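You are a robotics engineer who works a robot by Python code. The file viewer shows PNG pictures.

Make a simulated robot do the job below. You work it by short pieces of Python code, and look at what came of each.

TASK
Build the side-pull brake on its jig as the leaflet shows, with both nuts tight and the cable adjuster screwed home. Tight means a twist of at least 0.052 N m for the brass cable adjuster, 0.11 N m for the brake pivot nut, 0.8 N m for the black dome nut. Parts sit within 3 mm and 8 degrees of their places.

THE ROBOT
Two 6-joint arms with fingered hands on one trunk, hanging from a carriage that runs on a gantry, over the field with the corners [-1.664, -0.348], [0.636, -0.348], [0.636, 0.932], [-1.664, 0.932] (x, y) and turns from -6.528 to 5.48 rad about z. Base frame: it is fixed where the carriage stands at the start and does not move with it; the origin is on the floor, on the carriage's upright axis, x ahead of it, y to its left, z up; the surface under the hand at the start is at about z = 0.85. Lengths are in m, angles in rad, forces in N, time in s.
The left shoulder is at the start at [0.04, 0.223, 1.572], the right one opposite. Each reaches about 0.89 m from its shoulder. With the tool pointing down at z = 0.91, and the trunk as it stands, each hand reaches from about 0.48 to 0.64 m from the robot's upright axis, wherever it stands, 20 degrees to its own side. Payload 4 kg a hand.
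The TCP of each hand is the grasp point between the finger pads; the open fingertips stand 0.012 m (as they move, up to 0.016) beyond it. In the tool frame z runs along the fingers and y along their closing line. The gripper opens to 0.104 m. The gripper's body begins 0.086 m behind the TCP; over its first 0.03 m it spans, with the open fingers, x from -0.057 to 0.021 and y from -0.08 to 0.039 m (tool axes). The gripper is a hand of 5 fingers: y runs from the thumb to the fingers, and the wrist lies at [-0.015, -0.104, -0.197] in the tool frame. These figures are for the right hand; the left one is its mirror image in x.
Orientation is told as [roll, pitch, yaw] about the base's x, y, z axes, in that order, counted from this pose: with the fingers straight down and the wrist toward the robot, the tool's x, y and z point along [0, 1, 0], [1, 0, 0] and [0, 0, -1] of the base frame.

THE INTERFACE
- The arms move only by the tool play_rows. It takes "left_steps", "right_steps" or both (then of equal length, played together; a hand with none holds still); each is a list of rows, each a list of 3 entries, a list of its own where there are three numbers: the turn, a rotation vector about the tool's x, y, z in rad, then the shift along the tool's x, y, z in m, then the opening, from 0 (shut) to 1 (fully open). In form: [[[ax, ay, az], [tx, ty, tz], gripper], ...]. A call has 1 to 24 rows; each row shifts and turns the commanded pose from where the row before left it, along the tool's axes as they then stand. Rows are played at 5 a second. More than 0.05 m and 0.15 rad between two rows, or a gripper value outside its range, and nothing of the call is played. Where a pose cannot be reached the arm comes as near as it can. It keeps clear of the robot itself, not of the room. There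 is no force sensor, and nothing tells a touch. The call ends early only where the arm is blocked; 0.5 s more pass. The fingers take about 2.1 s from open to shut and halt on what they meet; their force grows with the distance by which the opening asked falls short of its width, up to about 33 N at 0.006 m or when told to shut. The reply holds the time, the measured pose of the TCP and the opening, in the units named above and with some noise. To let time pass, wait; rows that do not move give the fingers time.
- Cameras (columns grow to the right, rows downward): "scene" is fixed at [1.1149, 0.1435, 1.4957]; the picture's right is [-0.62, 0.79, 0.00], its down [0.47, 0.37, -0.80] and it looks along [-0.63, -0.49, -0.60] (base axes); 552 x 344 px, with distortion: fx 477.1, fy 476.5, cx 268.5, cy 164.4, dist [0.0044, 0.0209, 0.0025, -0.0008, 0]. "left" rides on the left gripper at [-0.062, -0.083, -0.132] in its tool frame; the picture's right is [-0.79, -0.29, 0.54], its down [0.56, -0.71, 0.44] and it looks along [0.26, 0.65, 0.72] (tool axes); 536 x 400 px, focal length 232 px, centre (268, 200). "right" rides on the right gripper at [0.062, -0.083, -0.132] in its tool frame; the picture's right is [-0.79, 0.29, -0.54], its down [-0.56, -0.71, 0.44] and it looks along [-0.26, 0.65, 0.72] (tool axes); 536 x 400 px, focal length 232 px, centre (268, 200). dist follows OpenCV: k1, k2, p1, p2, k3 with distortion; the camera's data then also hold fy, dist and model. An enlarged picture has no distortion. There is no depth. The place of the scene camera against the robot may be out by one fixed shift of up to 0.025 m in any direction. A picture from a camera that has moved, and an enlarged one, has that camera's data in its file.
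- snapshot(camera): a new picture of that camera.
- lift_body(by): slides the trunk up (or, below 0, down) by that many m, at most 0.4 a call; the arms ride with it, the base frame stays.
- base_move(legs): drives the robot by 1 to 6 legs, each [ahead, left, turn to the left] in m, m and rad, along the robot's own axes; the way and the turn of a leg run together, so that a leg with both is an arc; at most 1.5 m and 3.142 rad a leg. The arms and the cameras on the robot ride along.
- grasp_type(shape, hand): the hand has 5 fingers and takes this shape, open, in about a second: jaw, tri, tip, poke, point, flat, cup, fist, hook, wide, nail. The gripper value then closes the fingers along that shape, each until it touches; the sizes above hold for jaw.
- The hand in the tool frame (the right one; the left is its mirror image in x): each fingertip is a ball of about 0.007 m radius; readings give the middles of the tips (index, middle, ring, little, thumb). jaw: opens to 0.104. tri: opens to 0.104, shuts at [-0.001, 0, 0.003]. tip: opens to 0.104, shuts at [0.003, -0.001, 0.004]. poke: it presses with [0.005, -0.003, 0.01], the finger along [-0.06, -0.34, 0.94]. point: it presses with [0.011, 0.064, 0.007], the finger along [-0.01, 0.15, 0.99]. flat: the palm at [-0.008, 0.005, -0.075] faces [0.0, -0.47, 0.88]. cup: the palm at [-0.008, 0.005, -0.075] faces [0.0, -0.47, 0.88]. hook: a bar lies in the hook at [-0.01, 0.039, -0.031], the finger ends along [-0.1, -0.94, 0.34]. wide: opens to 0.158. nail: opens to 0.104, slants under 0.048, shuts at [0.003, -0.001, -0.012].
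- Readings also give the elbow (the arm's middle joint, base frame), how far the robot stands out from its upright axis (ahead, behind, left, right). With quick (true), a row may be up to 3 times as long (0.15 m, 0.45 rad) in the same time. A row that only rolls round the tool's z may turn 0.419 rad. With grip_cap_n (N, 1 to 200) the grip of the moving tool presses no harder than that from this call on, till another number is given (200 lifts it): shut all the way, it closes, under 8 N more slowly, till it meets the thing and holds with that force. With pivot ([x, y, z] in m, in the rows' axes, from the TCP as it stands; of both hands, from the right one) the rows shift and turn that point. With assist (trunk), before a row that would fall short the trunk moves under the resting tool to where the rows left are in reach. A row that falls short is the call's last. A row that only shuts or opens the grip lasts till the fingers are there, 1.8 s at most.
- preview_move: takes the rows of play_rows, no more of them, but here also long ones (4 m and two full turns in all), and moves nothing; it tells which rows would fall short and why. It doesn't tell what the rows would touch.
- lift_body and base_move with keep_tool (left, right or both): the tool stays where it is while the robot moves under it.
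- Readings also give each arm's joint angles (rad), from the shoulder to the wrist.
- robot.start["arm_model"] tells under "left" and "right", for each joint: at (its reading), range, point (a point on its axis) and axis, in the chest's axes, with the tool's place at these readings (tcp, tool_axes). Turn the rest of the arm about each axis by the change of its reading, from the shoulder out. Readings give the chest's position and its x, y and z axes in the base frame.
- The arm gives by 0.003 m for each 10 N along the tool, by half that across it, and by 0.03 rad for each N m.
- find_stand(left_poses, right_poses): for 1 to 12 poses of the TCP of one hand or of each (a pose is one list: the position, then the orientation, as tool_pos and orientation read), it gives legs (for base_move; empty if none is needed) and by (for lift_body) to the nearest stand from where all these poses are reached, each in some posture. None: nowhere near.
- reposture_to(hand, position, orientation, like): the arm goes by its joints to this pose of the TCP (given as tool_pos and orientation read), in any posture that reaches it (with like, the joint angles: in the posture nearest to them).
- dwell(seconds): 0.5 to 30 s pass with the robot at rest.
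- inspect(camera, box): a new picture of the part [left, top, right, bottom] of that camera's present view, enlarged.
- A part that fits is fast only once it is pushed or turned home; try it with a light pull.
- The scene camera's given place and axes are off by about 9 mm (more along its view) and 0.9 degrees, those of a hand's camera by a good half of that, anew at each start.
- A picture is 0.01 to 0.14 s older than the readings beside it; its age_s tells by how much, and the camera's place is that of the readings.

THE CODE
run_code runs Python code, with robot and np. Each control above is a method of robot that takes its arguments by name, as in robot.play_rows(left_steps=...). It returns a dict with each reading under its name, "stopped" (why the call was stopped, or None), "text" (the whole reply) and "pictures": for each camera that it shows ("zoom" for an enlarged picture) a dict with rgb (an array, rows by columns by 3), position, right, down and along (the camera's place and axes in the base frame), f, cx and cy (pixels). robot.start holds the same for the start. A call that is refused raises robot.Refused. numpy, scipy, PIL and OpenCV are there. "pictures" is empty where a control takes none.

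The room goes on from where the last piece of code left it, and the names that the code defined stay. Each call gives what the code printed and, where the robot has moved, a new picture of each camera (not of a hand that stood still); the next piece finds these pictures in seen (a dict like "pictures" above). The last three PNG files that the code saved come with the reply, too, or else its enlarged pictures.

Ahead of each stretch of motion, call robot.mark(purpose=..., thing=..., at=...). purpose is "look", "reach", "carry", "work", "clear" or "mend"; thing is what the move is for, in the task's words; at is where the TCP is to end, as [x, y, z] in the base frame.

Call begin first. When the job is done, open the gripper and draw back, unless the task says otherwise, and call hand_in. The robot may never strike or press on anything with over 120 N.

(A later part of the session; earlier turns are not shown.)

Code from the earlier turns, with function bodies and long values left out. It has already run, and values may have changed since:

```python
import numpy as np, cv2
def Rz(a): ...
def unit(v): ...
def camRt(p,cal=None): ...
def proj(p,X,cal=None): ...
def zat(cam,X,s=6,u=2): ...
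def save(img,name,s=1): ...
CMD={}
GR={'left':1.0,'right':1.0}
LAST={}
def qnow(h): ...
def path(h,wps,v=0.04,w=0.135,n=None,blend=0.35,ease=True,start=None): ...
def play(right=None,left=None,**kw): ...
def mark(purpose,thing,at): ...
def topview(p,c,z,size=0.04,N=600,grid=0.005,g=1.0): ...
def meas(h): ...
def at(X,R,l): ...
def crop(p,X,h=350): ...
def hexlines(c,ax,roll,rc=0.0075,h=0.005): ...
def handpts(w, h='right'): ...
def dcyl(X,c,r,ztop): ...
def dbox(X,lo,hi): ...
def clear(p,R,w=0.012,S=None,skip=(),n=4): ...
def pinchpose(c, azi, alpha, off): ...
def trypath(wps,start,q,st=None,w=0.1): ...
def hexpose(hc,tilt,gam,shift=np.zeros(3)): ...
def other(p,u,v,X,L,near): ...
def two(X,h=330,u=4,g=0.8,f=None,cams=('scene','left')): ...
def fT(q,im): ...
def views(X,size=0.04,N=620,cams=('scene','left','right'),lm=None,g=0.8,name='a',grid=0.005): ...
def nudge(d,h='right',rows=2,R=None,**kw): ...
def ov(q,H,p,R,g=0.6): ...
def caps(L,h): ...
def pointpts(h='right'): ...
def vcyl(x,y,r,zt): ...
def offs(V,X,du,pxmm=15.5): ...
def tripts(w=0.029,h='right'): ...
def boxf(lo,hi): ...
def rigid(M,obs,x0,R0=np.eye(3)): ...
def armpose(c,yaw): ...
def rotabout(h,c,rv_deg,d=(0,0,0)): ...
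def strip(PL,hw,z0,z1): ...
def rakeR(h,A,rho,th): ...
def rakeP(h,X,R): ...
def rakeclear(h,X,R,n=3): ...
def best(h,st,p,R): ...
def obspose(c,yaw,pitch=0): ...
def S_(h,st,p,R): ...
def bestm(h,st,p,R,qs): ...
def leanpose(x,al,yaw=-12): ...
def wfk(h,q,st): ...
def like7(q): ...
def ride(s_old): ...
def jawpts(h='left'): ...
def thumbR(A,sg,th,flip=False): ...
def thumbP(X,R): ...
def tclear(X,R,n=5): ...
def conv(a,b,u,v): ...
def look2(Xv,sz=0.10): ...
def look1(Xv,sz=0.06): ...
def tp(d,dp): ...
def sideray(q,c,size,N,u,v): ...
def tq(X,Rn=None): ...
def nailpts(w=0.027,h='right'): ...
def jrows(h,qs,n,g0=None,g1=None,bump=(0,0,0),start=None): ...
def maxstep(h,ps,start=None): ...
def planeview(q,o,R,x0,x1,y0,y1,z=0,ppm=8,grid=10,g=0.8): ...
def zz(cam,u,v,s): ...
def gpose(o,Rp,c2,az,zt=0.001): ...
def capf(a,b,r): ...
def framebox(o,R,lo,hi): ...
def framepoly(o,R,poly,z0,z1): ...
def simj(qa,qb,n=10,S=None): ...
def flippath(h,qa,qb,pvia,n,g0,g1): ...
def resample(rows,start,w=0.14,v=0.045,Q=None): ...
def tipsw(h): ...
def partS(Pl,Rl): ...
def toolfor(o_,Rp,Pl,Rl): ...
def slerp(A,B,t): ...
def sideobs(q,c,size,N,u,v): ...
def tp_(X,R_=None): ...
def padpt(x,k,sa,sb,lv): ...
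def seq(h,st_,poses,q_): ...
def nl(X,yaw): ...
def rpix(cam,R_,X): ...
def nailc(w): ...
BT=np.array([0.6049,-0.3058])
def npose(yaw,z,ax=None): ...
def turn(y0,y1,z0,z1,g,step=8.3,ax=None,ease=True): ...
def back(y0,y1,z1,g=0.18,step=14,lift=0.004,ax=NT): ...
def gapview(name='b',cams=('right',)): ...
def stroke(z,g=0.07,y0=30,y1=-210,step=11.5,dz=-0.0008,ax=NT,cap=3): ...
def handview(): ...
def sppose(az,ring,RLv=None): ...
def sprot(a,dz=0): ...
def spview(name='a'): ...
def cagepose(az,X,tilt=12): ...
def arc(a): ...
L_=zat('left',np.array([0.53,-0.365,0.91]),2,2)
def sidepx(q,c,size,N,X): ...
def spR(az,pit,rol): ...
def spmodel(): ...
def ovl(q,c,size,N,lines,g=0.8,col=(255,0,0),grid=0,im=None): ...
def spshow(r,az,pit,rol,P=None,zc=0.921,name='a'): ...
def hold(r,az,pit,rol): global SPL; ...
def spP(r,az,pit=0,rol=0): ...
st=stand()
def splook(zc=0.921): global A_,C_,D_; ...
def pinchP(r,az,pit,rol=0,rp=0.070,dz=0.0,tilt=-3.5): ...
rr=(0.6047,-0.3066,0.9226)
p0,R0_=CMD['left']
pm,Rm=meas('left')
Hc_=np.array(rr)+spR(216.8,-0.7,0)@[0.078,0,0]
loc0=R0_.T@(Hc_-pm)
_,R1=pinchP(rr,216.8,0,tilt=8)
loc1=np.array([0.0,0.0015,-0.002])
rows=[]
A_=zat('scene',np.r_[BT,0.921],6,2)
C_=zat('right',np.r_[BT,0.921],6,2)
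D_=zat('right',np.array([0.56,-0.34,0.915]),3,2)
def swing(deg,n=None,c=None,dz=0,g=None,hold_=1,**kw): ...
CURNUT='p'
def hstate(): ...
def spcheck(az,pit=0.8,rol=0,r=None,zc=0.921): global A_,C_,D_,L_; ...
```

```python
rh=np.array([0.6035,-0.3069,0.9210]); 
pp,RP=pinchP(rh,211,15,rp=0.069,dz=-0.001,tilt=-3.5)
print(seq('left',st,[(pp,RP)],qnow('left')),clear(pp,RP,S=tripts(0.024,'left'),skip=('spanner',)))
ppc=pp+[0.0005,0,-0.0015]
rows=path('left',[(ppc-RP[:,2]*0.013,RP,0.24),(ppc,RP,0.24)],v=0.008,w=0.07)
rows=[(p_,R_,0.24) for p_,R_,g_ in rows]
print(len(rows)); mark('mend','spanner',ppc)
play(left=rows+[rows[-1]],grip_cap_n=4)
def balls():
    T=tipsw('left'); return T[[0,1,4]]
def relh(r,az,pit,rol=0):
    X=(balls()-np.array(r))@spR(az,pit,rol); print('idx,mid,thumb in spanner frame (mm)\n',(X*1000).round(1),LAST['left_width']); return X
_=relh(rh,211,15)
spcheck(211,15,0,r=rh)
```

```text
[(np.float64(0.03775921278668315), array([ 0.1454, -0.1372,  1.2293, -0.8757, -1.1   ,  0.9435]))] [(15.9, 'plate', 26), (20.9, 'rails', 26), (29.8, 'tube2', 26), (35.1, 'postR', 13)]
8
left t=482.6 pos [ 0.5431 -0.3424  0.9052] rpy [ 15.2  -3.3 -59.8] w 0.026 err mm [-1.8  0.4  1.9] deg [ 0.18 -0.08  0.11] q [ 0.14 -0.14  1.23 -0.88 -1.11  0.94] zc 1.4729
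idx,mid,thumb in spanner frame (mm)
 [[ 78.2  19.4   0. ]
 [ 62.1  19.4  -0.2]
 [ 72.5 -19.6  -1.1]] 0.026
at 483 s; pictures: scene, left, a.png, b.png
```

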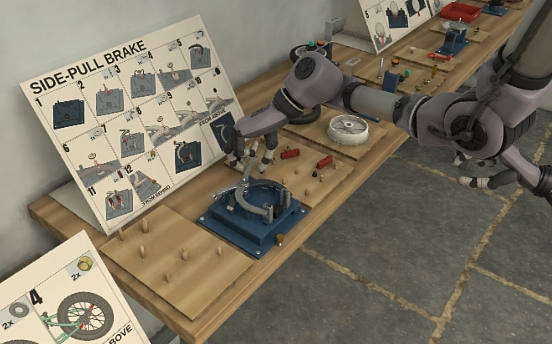

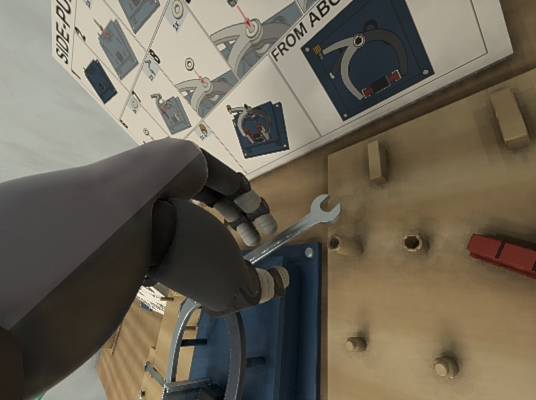

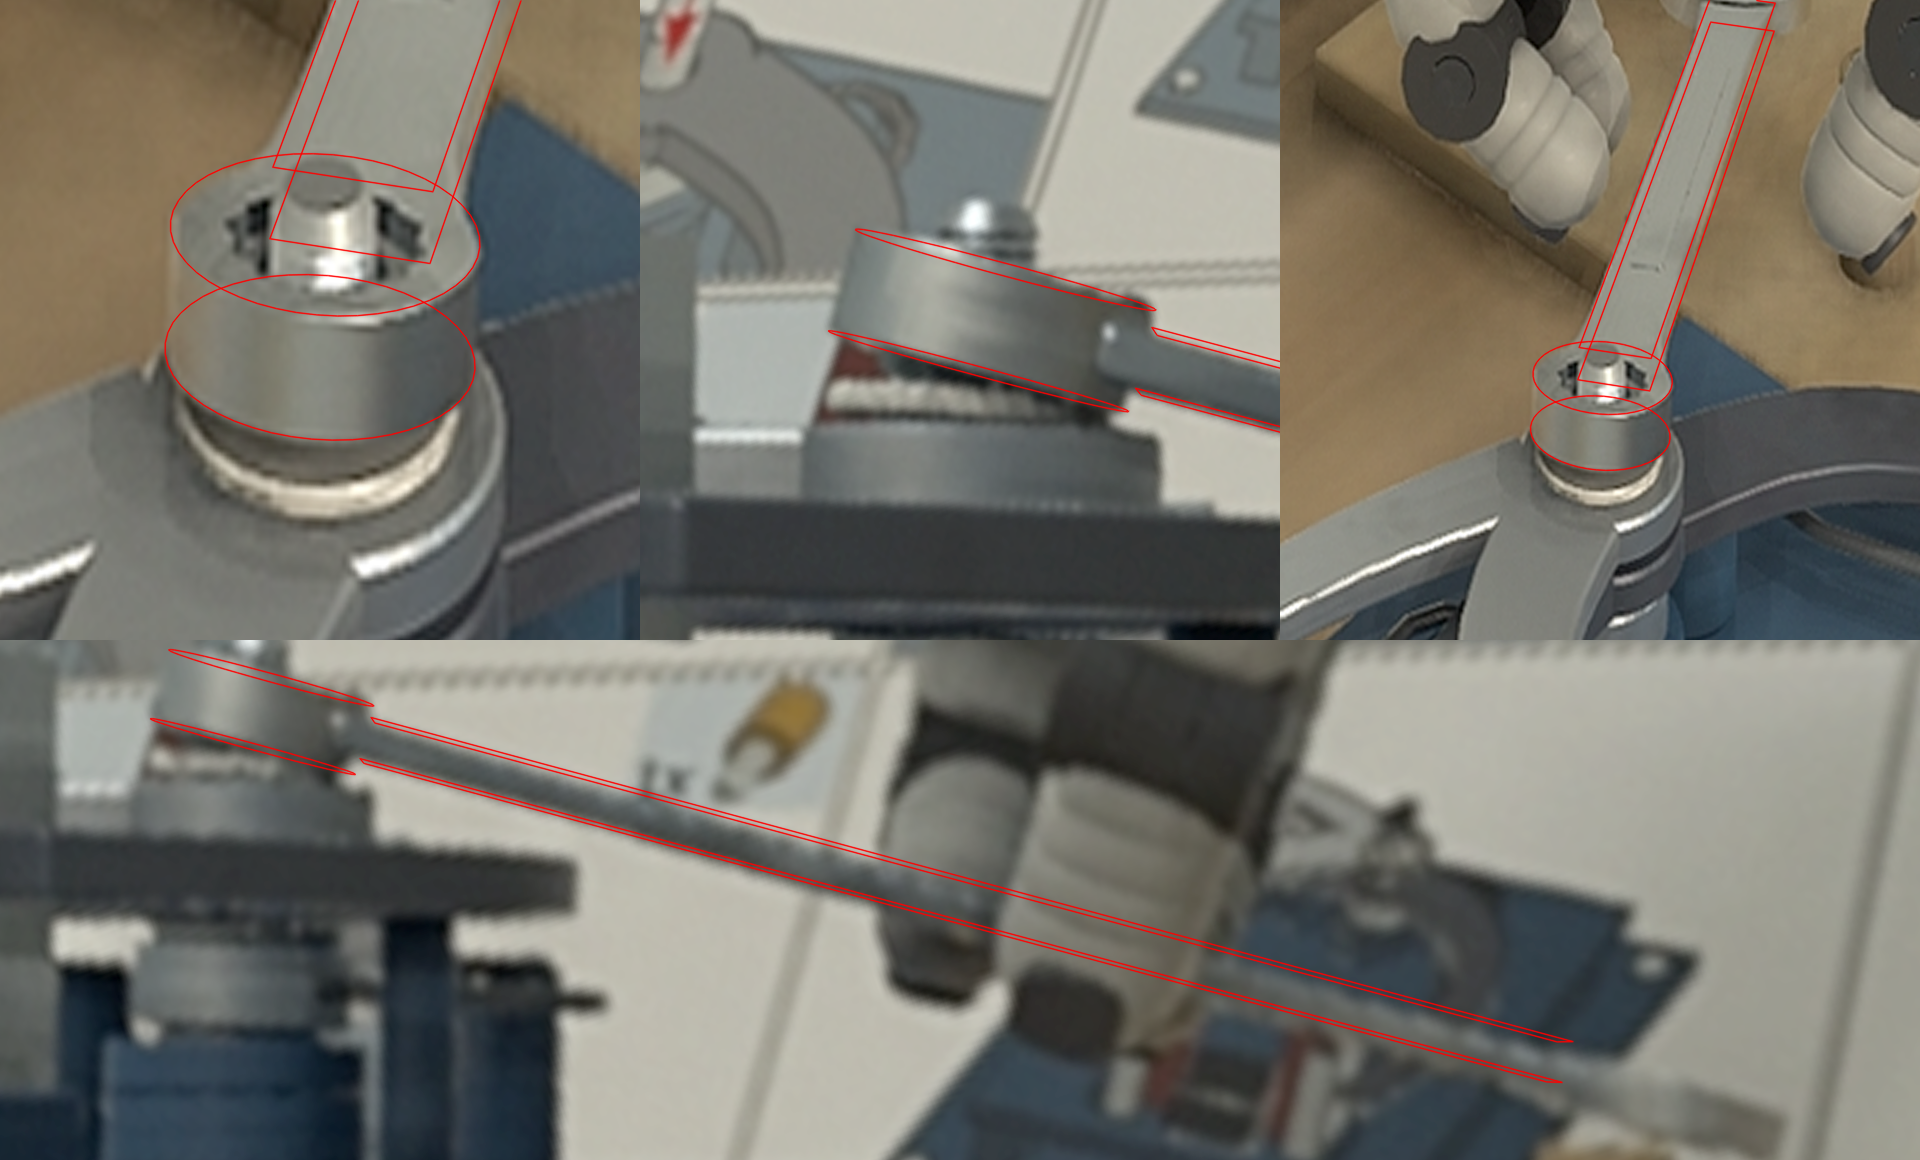

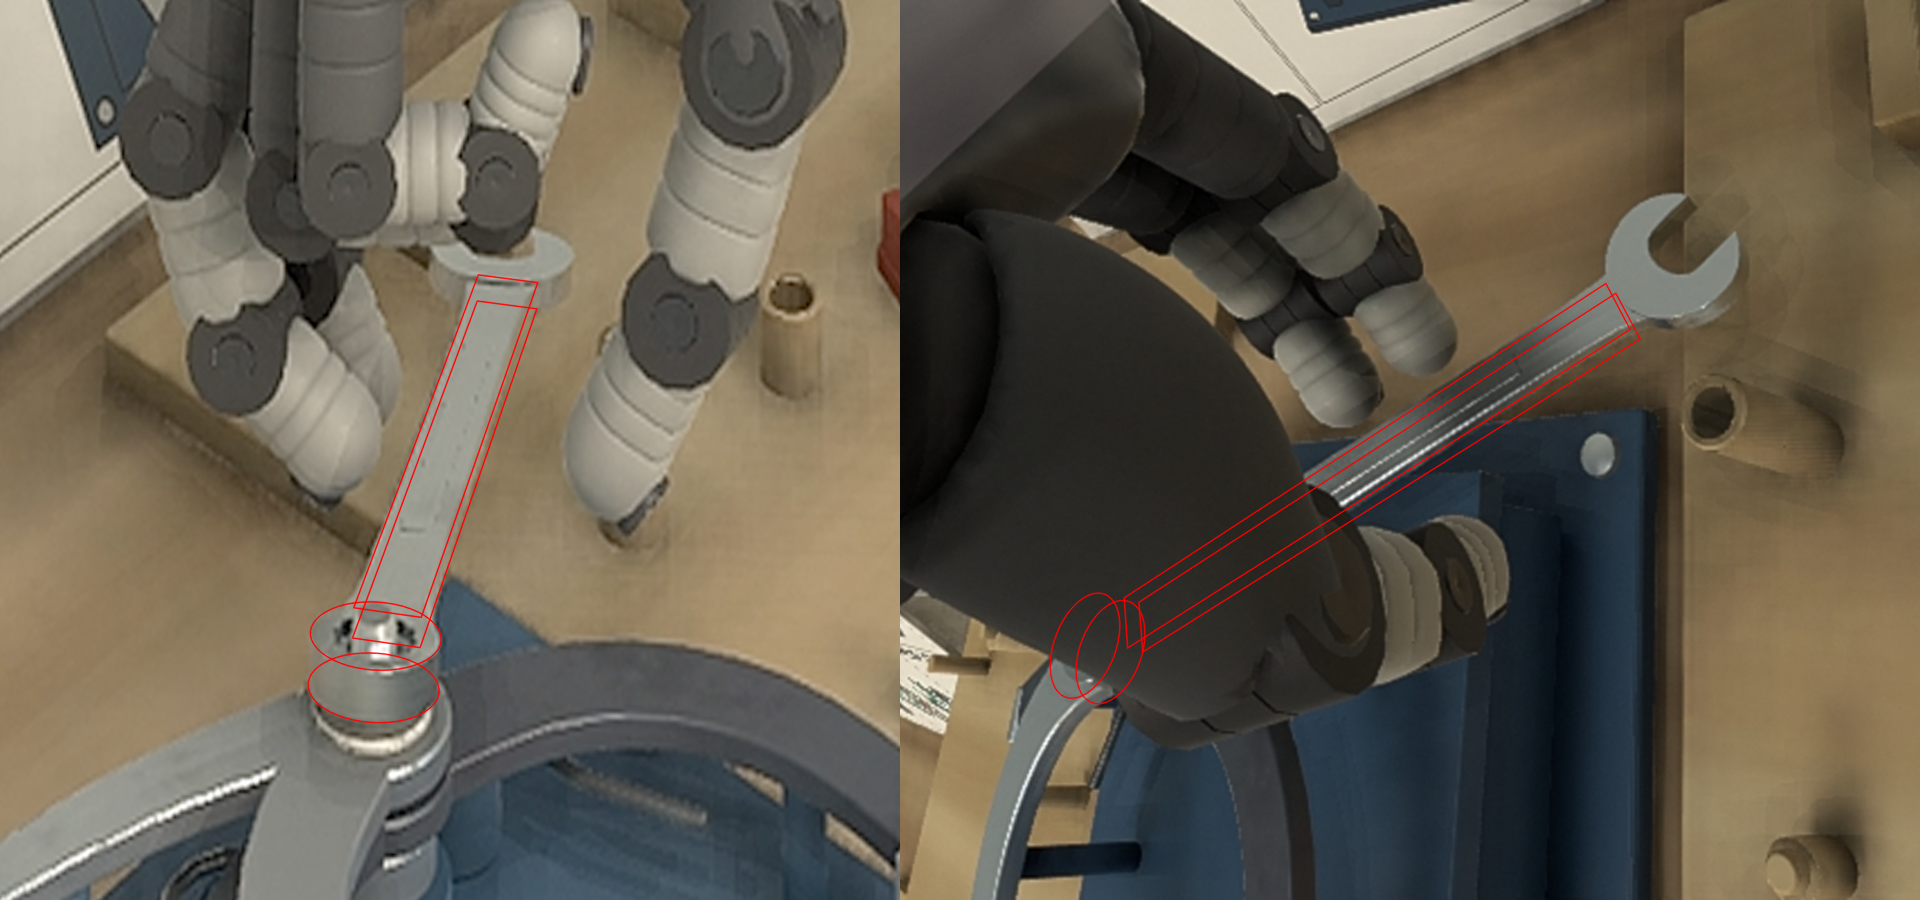

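```python
def ballshow(c,name='a',size=0.06,lines=()):
    B=balls(); ims=[]
    for cam in ('scene','right'):
        q_=zat(cam,c,6,2); o=camRt(q_)[1]; L=list(lines)
        for x,r_ in zip(B,(0.0068,0.0068,0.0075)):
            d=unit(x-o); a=unit(np.cross(d,[0,0,1.])); b=np.cross(d,a); t=np.linspace(0,2*np.pi,40)[:,None]
            L.append(x+r_*(np.cos(t)*a+np.sin(t)*b)); L.append(x+0.0004*(np.cos(t)*a+np.sin(t)*b))
        ims.append(ovl(q_,c,size,950,L,g=0.7))
    save(np.hstack(ims),name)
ballshow(balls().mean(0)+[-0.003,0.004,0.003])
```

```text
at 483 s; pictures: a.png
```

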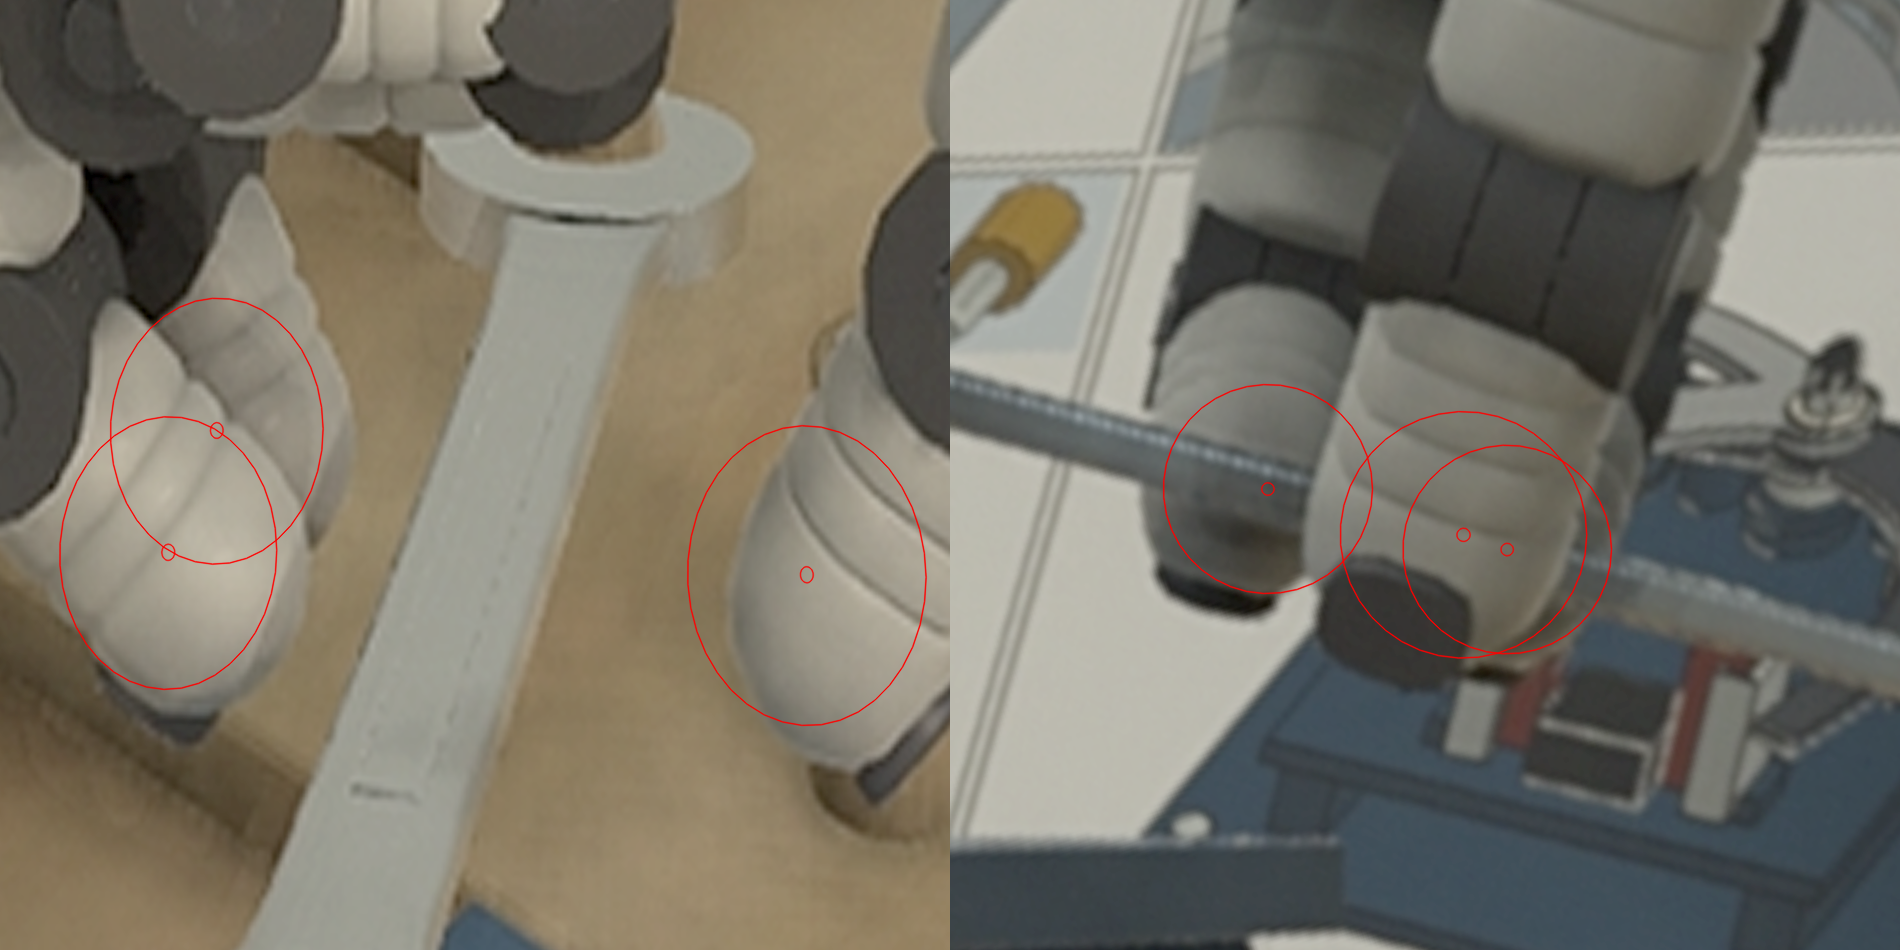

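```python
p,R=CMD['left']; d=spR(211,15,0)
p1=p+d@[0,0.0015,0.0005]
mark('mend','spanner',p1)
play(left=[(p1,R,0.15),(p1,R,0.0),(p1,R,0.0),(p1,R,0.0),(p1,R,0.0)],grip_cap_n=5)
_=relh(rh,211,15); print(LAST['left_fingertips'])
spcheck(211,15,0,r=rh)
ballshow(balls().mean(0)+[-0.003,0.004,0.003],'b')
```

```text
left t=484.7 pos [ 0.5436 -0.3434  0.9064] rpy [ 15.1  -3.2 -59.8] w 0.0037 err mm [-1.9  0.7  2.7] deg [ 0.17 -0.01  0.08] q [ 0.15 -0.13  1.23 -0.87 -1.11  0.94] zc 1.4729
idx,mid,thumb in spanner frame (mm)
 [[ 77.1   9.4   0.8]
 [ 61.   10.2   0.5]
 [ 71.6 -11.5   0.1]] 0.0037
[[-0.0056, 0.0088, 0.0038], [0.0105, 0.0096, 0.0041], [0.0264, -0.0074, -0.0614], [0.0417, -0.0085, -0.0667], [-0.0001, -0.0121, 0.0033]]
at 485 s; pictures: scene, left, a.png, b.png
```

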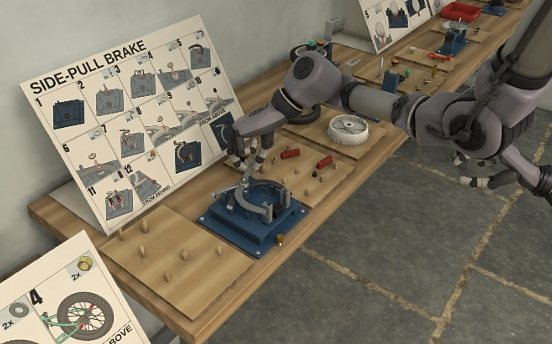

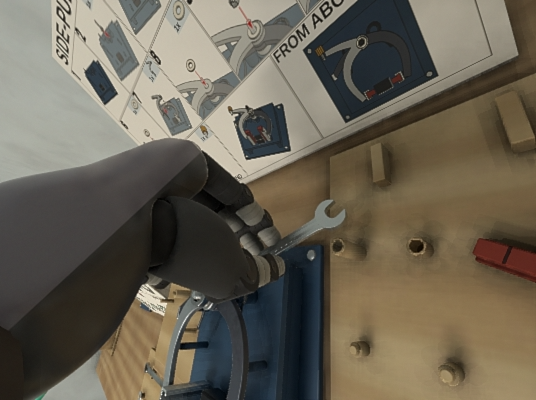

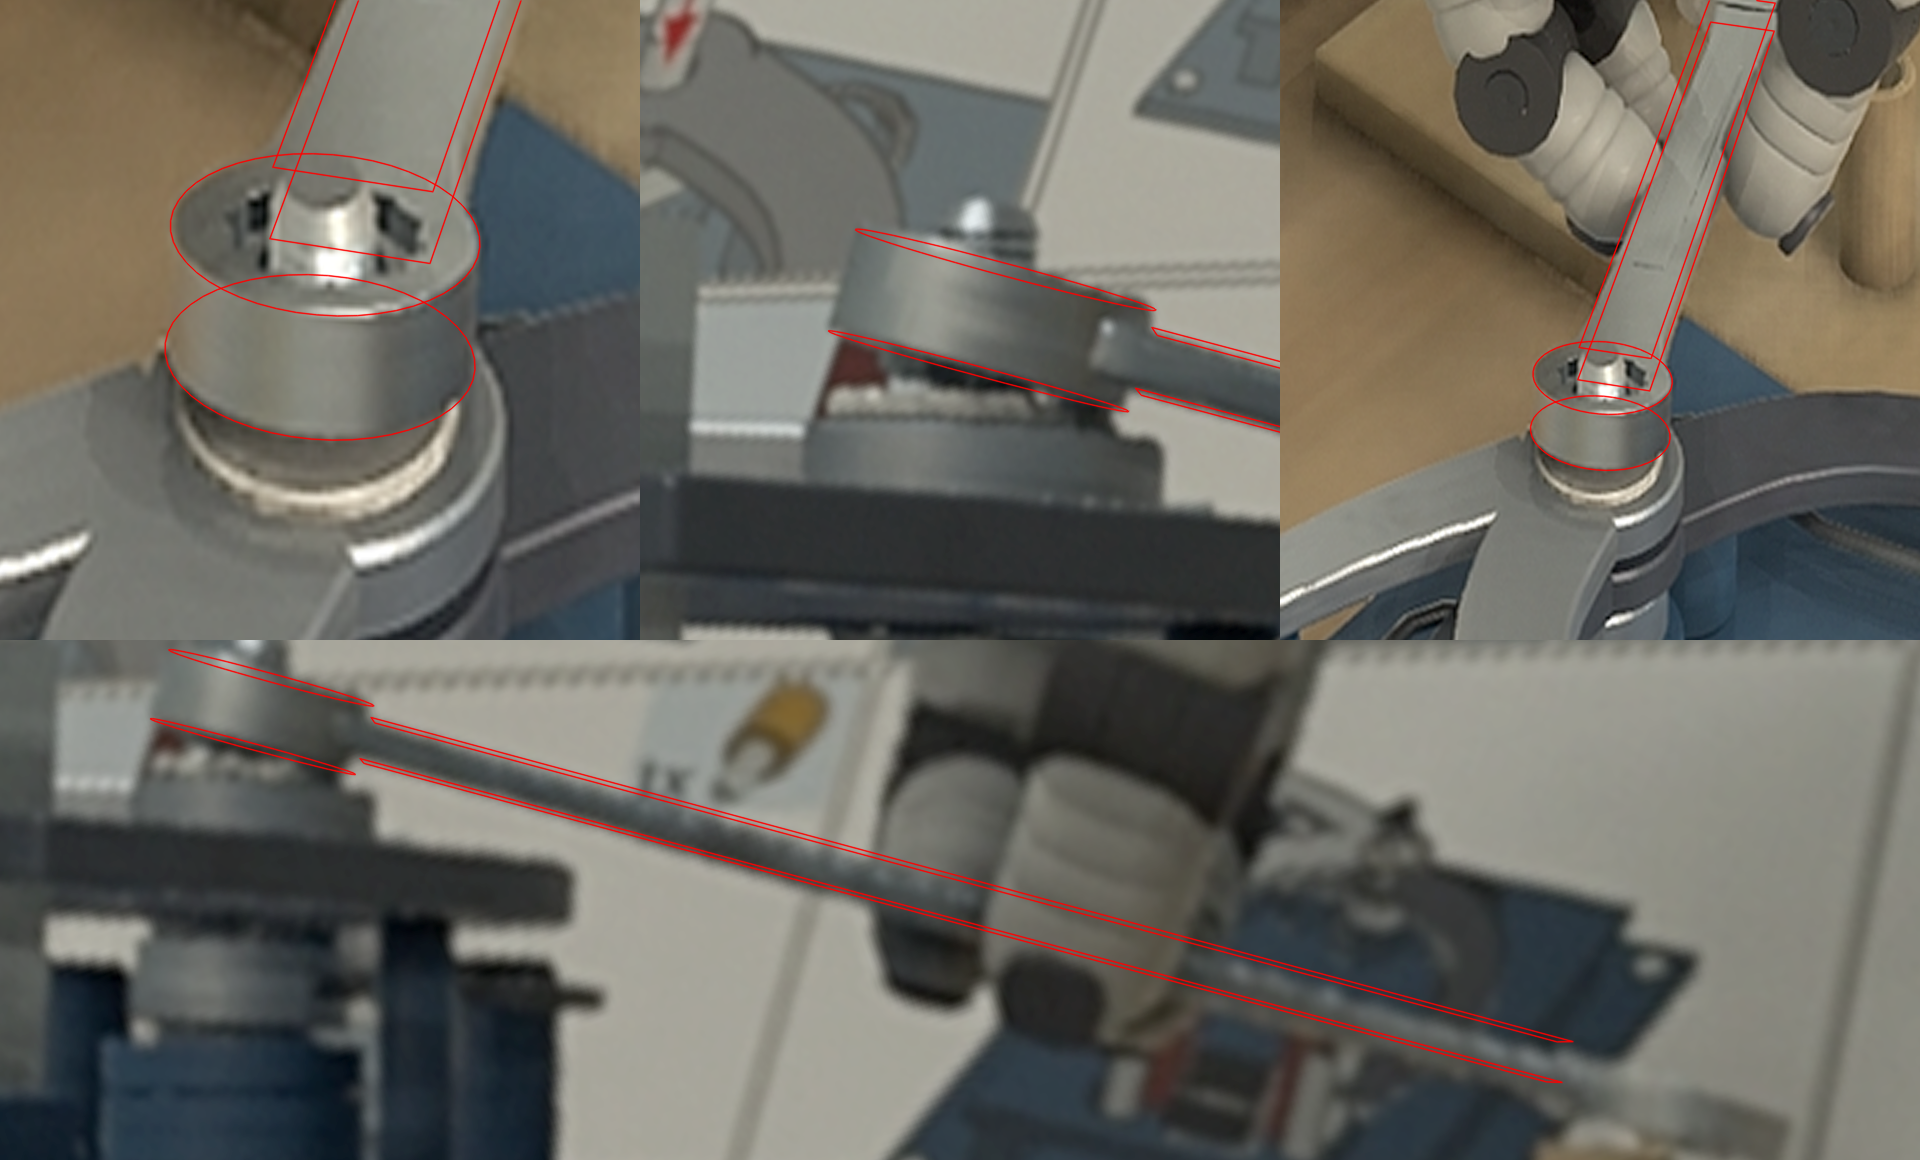

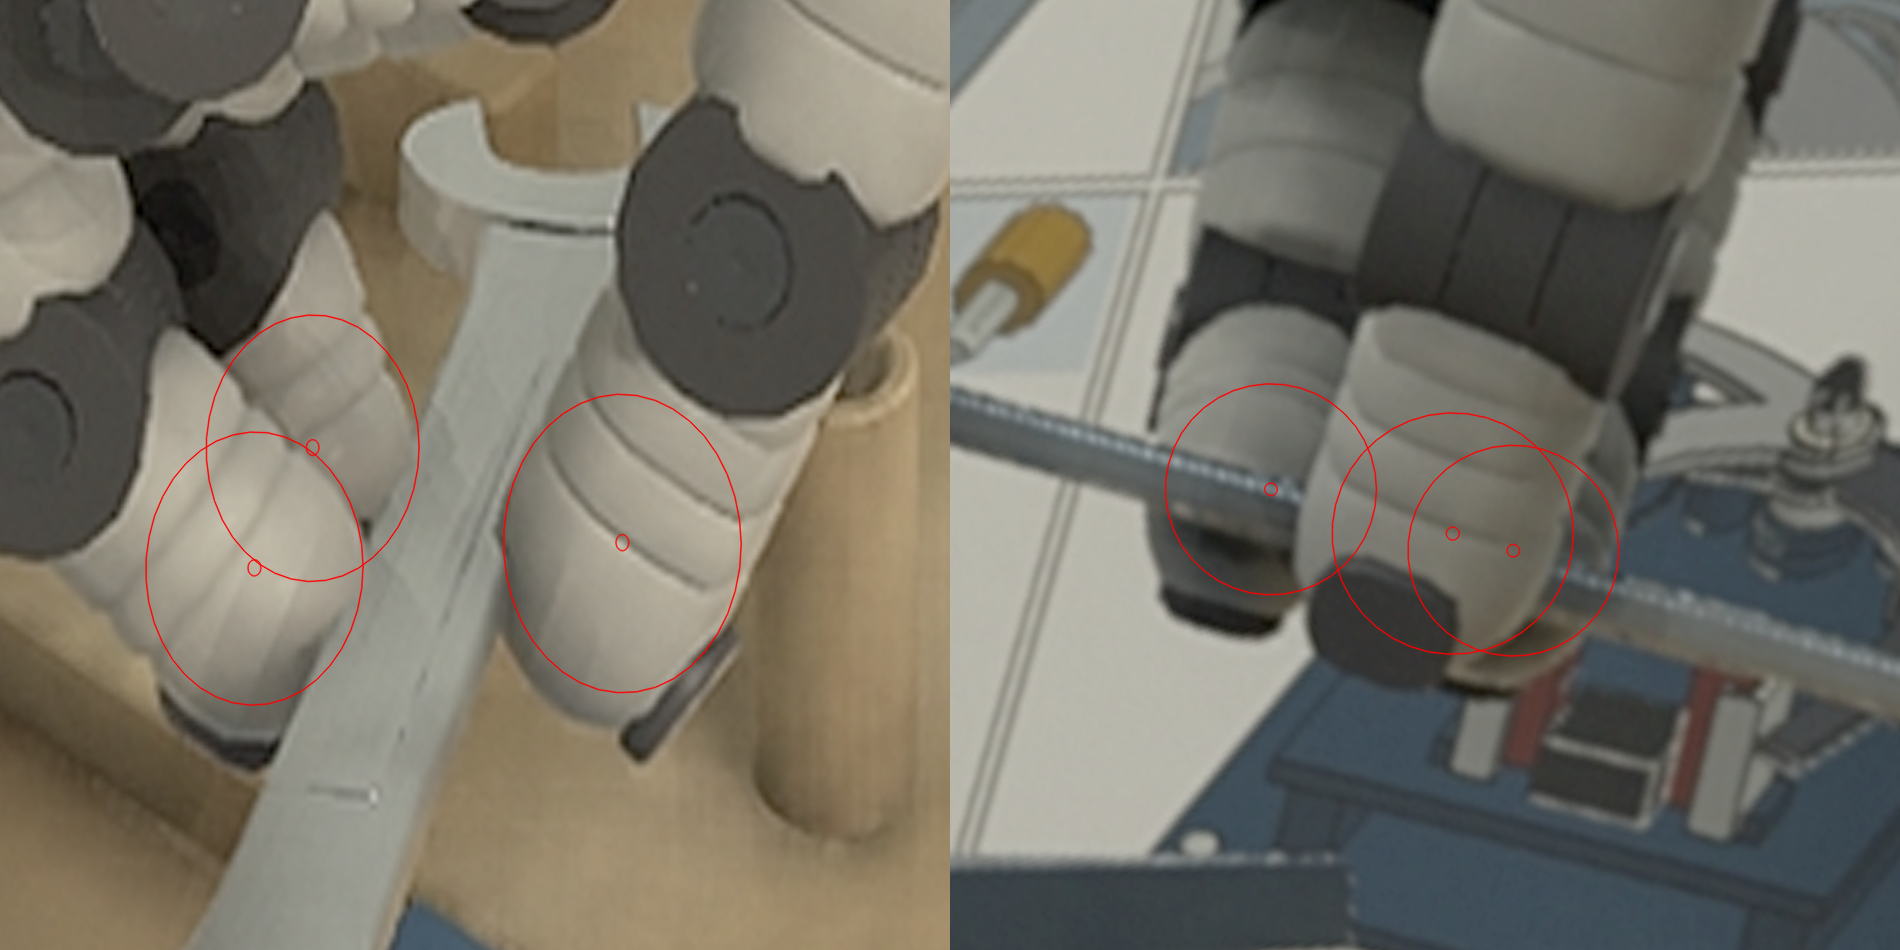

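```python
r_a=rh+[0,0,0.0002]; hold(r_a,210.6,15,0); print(SPL)
r_b=np.r_[BT+[-0.0002,0],0.9203]
pm,Rm=meas('left'); off=CMD['left'][0]-pm; print(off)
rows=[]
for t in (0.08,0.25,0.45,0.65,0.83,0.95,1,1):
    p_,R_=spP(r_a+(r_b-r_a)*t,210.6-1*t,15*(1-t),0); rows.append((p_+off*(1-0.3*t),R_,0.0))
mark('mend','spanner',rows[-1][0])
play(left=rows)
hstate()
_=splook()
ballshow(balls().mean(0)+[-0.003,0.004,0.003],'b')
```

```text
(array([ 0.0716, -0.0006,  0.004 ]), array([[-1.    , -0.0074,  0.0017],
       [-0.0073,  0.9984,  0.0566],
       [-0.0022,  0.0566, -0.9984]]))
[ 0.0019 -0.0007 -0.0027]
left t=486.5 pos [ 0.5435 -0.3429  0.9231] rpy [  0.3  -3.4 -59.6] w 0.0037 err mm [-0.8 -0.5  0.8] deg [-0.   -0.27  0.38] q [ 0.04 -0.09  1.47 -0.63 -1.02  0.91] zc 1.4729
az cmd 211.17 tcp 211.17 idx 217.75 mid 220.39 thumb 201.76 lag mm 0.0 z [0.9198 0.9196 0.9191] w 0.0037 [[-0.0056, 0.0088, 0.0038], [0.0105, 0.0096, 0.0041], [-0.0001, -0.0121, 0.0033]]
pred [ 0.605  -0.3064  0.9195] 210.0 0.2 0.1
at 486 s; pictures: scene, left, a.png, b.png
```

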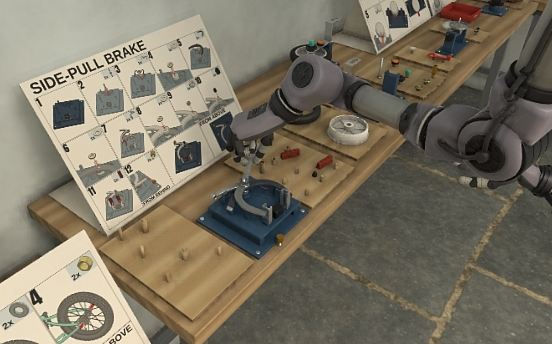

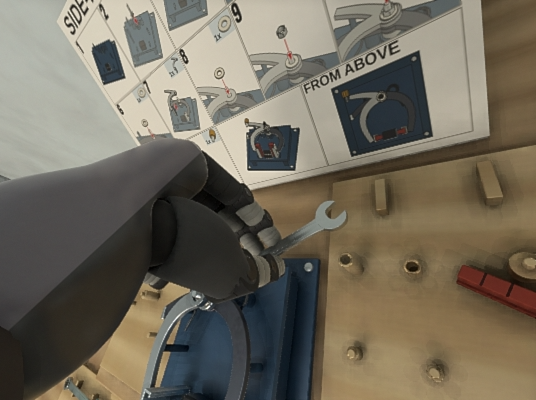

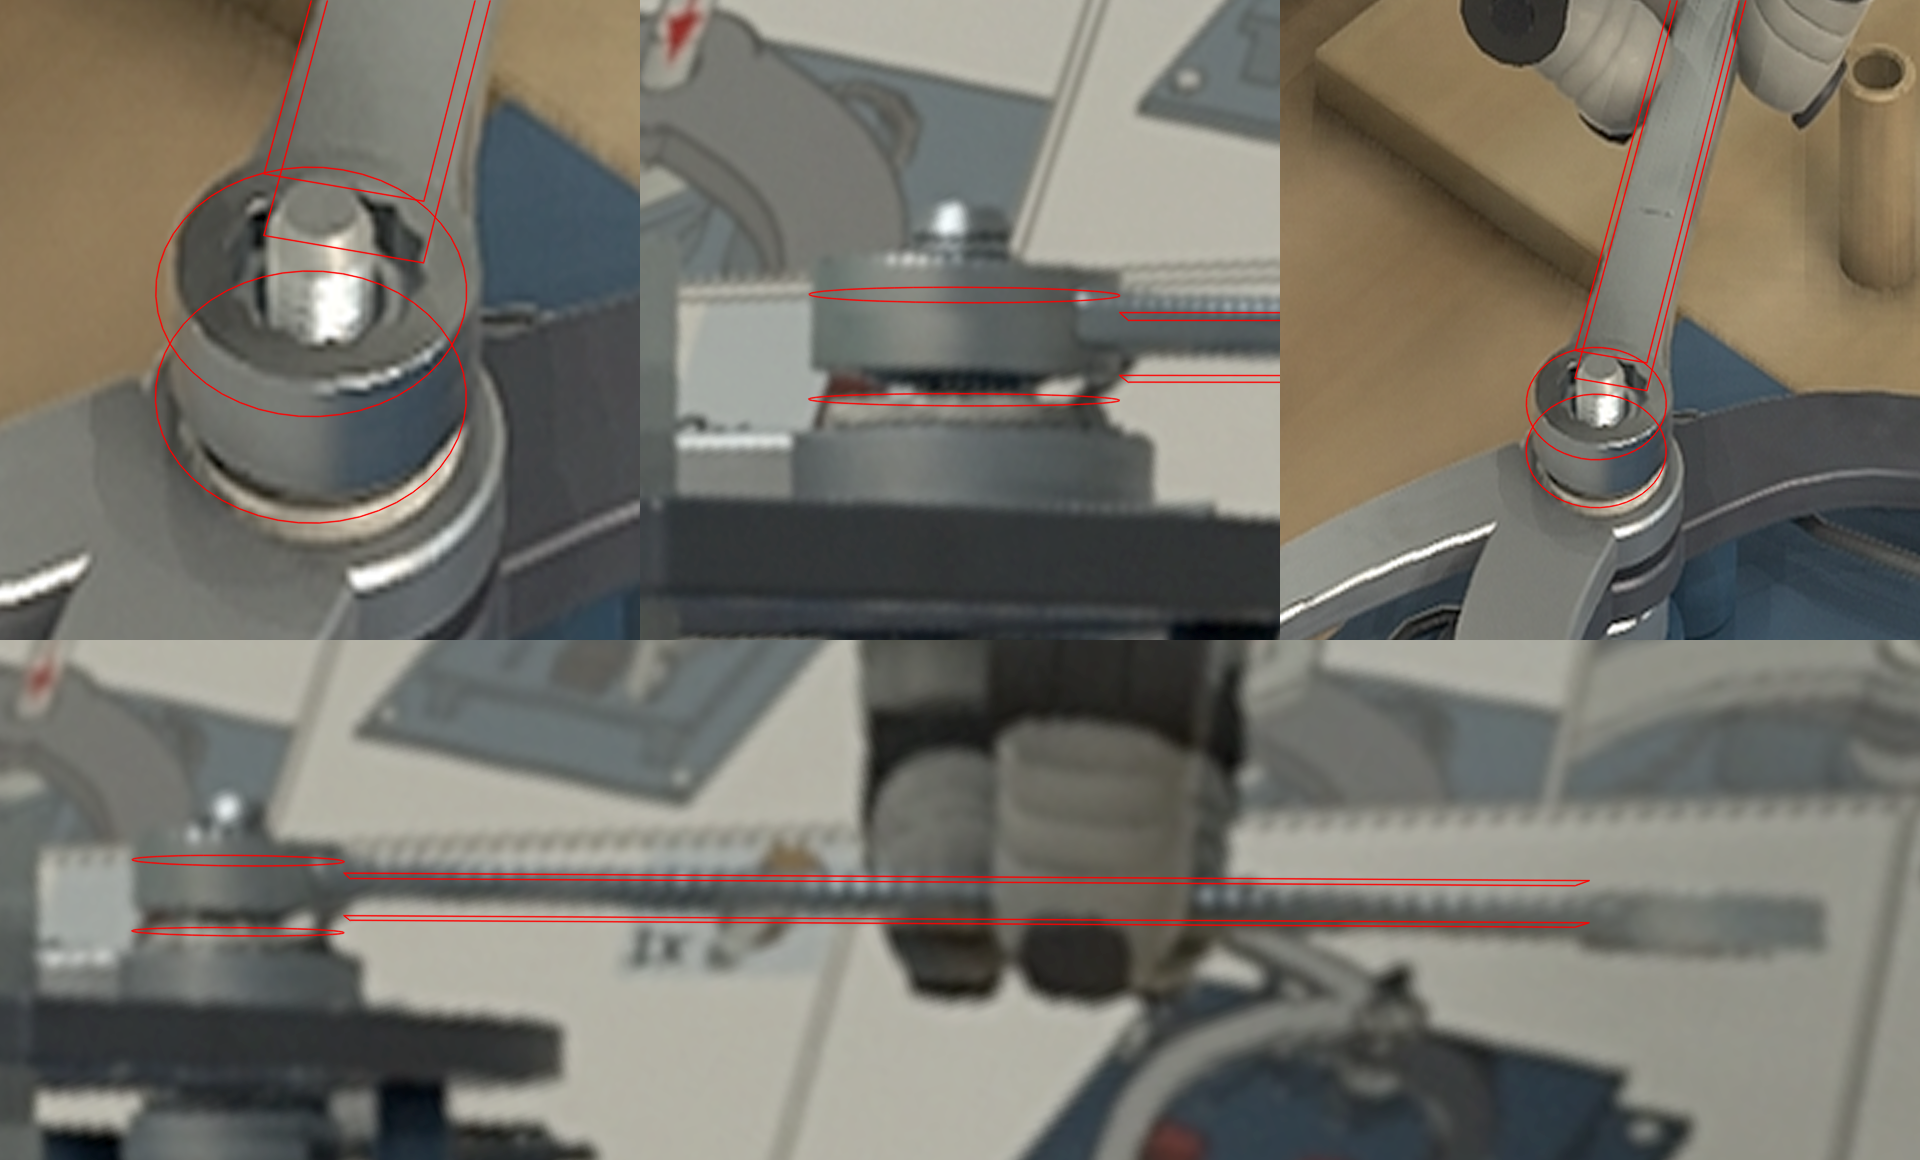

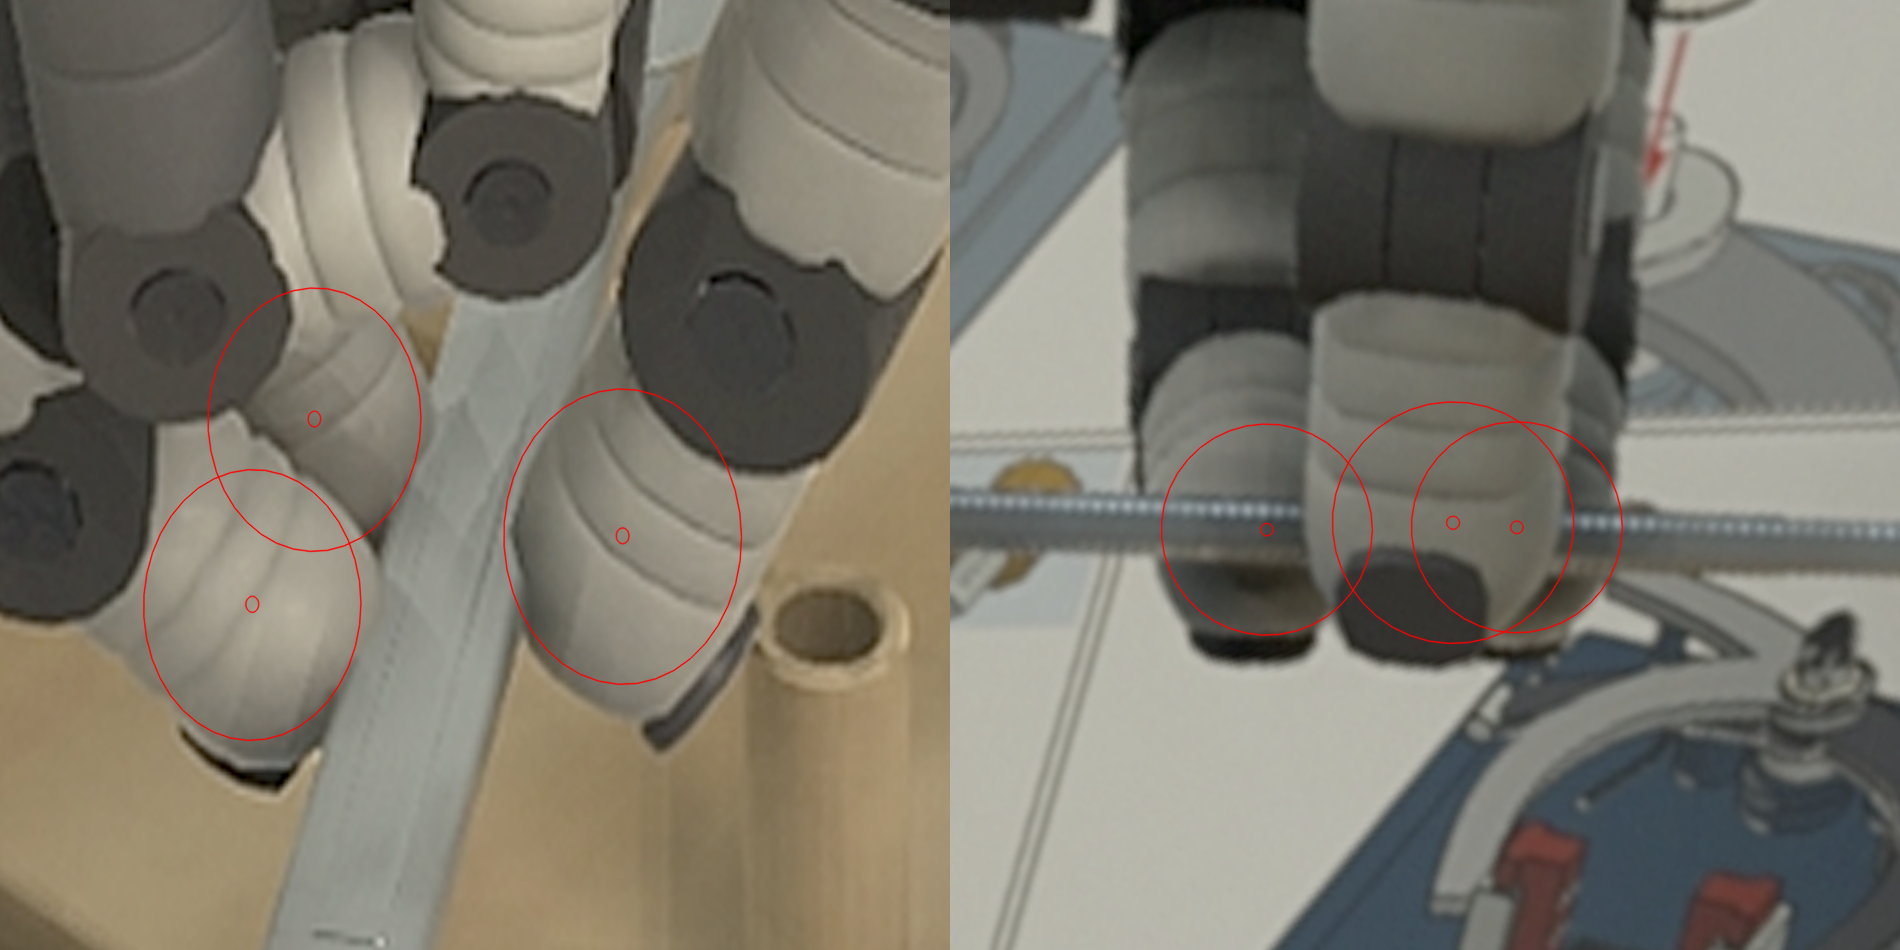

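```python
hold(np.r_[BT+[-0.0003,0.0002],0.9212],209.7,1.5,0)
swing(-12,dz=-0.0005)
hstate()
r_,az_,pit_,rol_=splook()
spcheck(az_,pit_,rol_,r=r_)
```

```text
left t=487.5 pos [ 0.5375 -0.3294  0.9228] rpy [  0.4  -3.5 -71.8] w 0.0037 err mm [-0.5 -0.3  1. ] deg [-0.15 -0.4   0.22] q [-0.03 -0.07  1.57 -0.48 -0.94  0.66] zc 1.4729
az cmd 199.17 tcp 199.25 idx 205.85 mid 208.57 thumb 189.8 lag mm 0.11 z [0.9195 0.9194 0.9187] w 0.0037 [[-0.0056, 0.0088, 0.0038], [0.0105, 0.0096, 0.0041], [-0.0001, -0.0121, 0.0033]]
pred [ 0.6051 -0.3057  0.921 ] 197.5 1.6 0.1
at 488 s; pictures: scene, left, a.png, b.png
```

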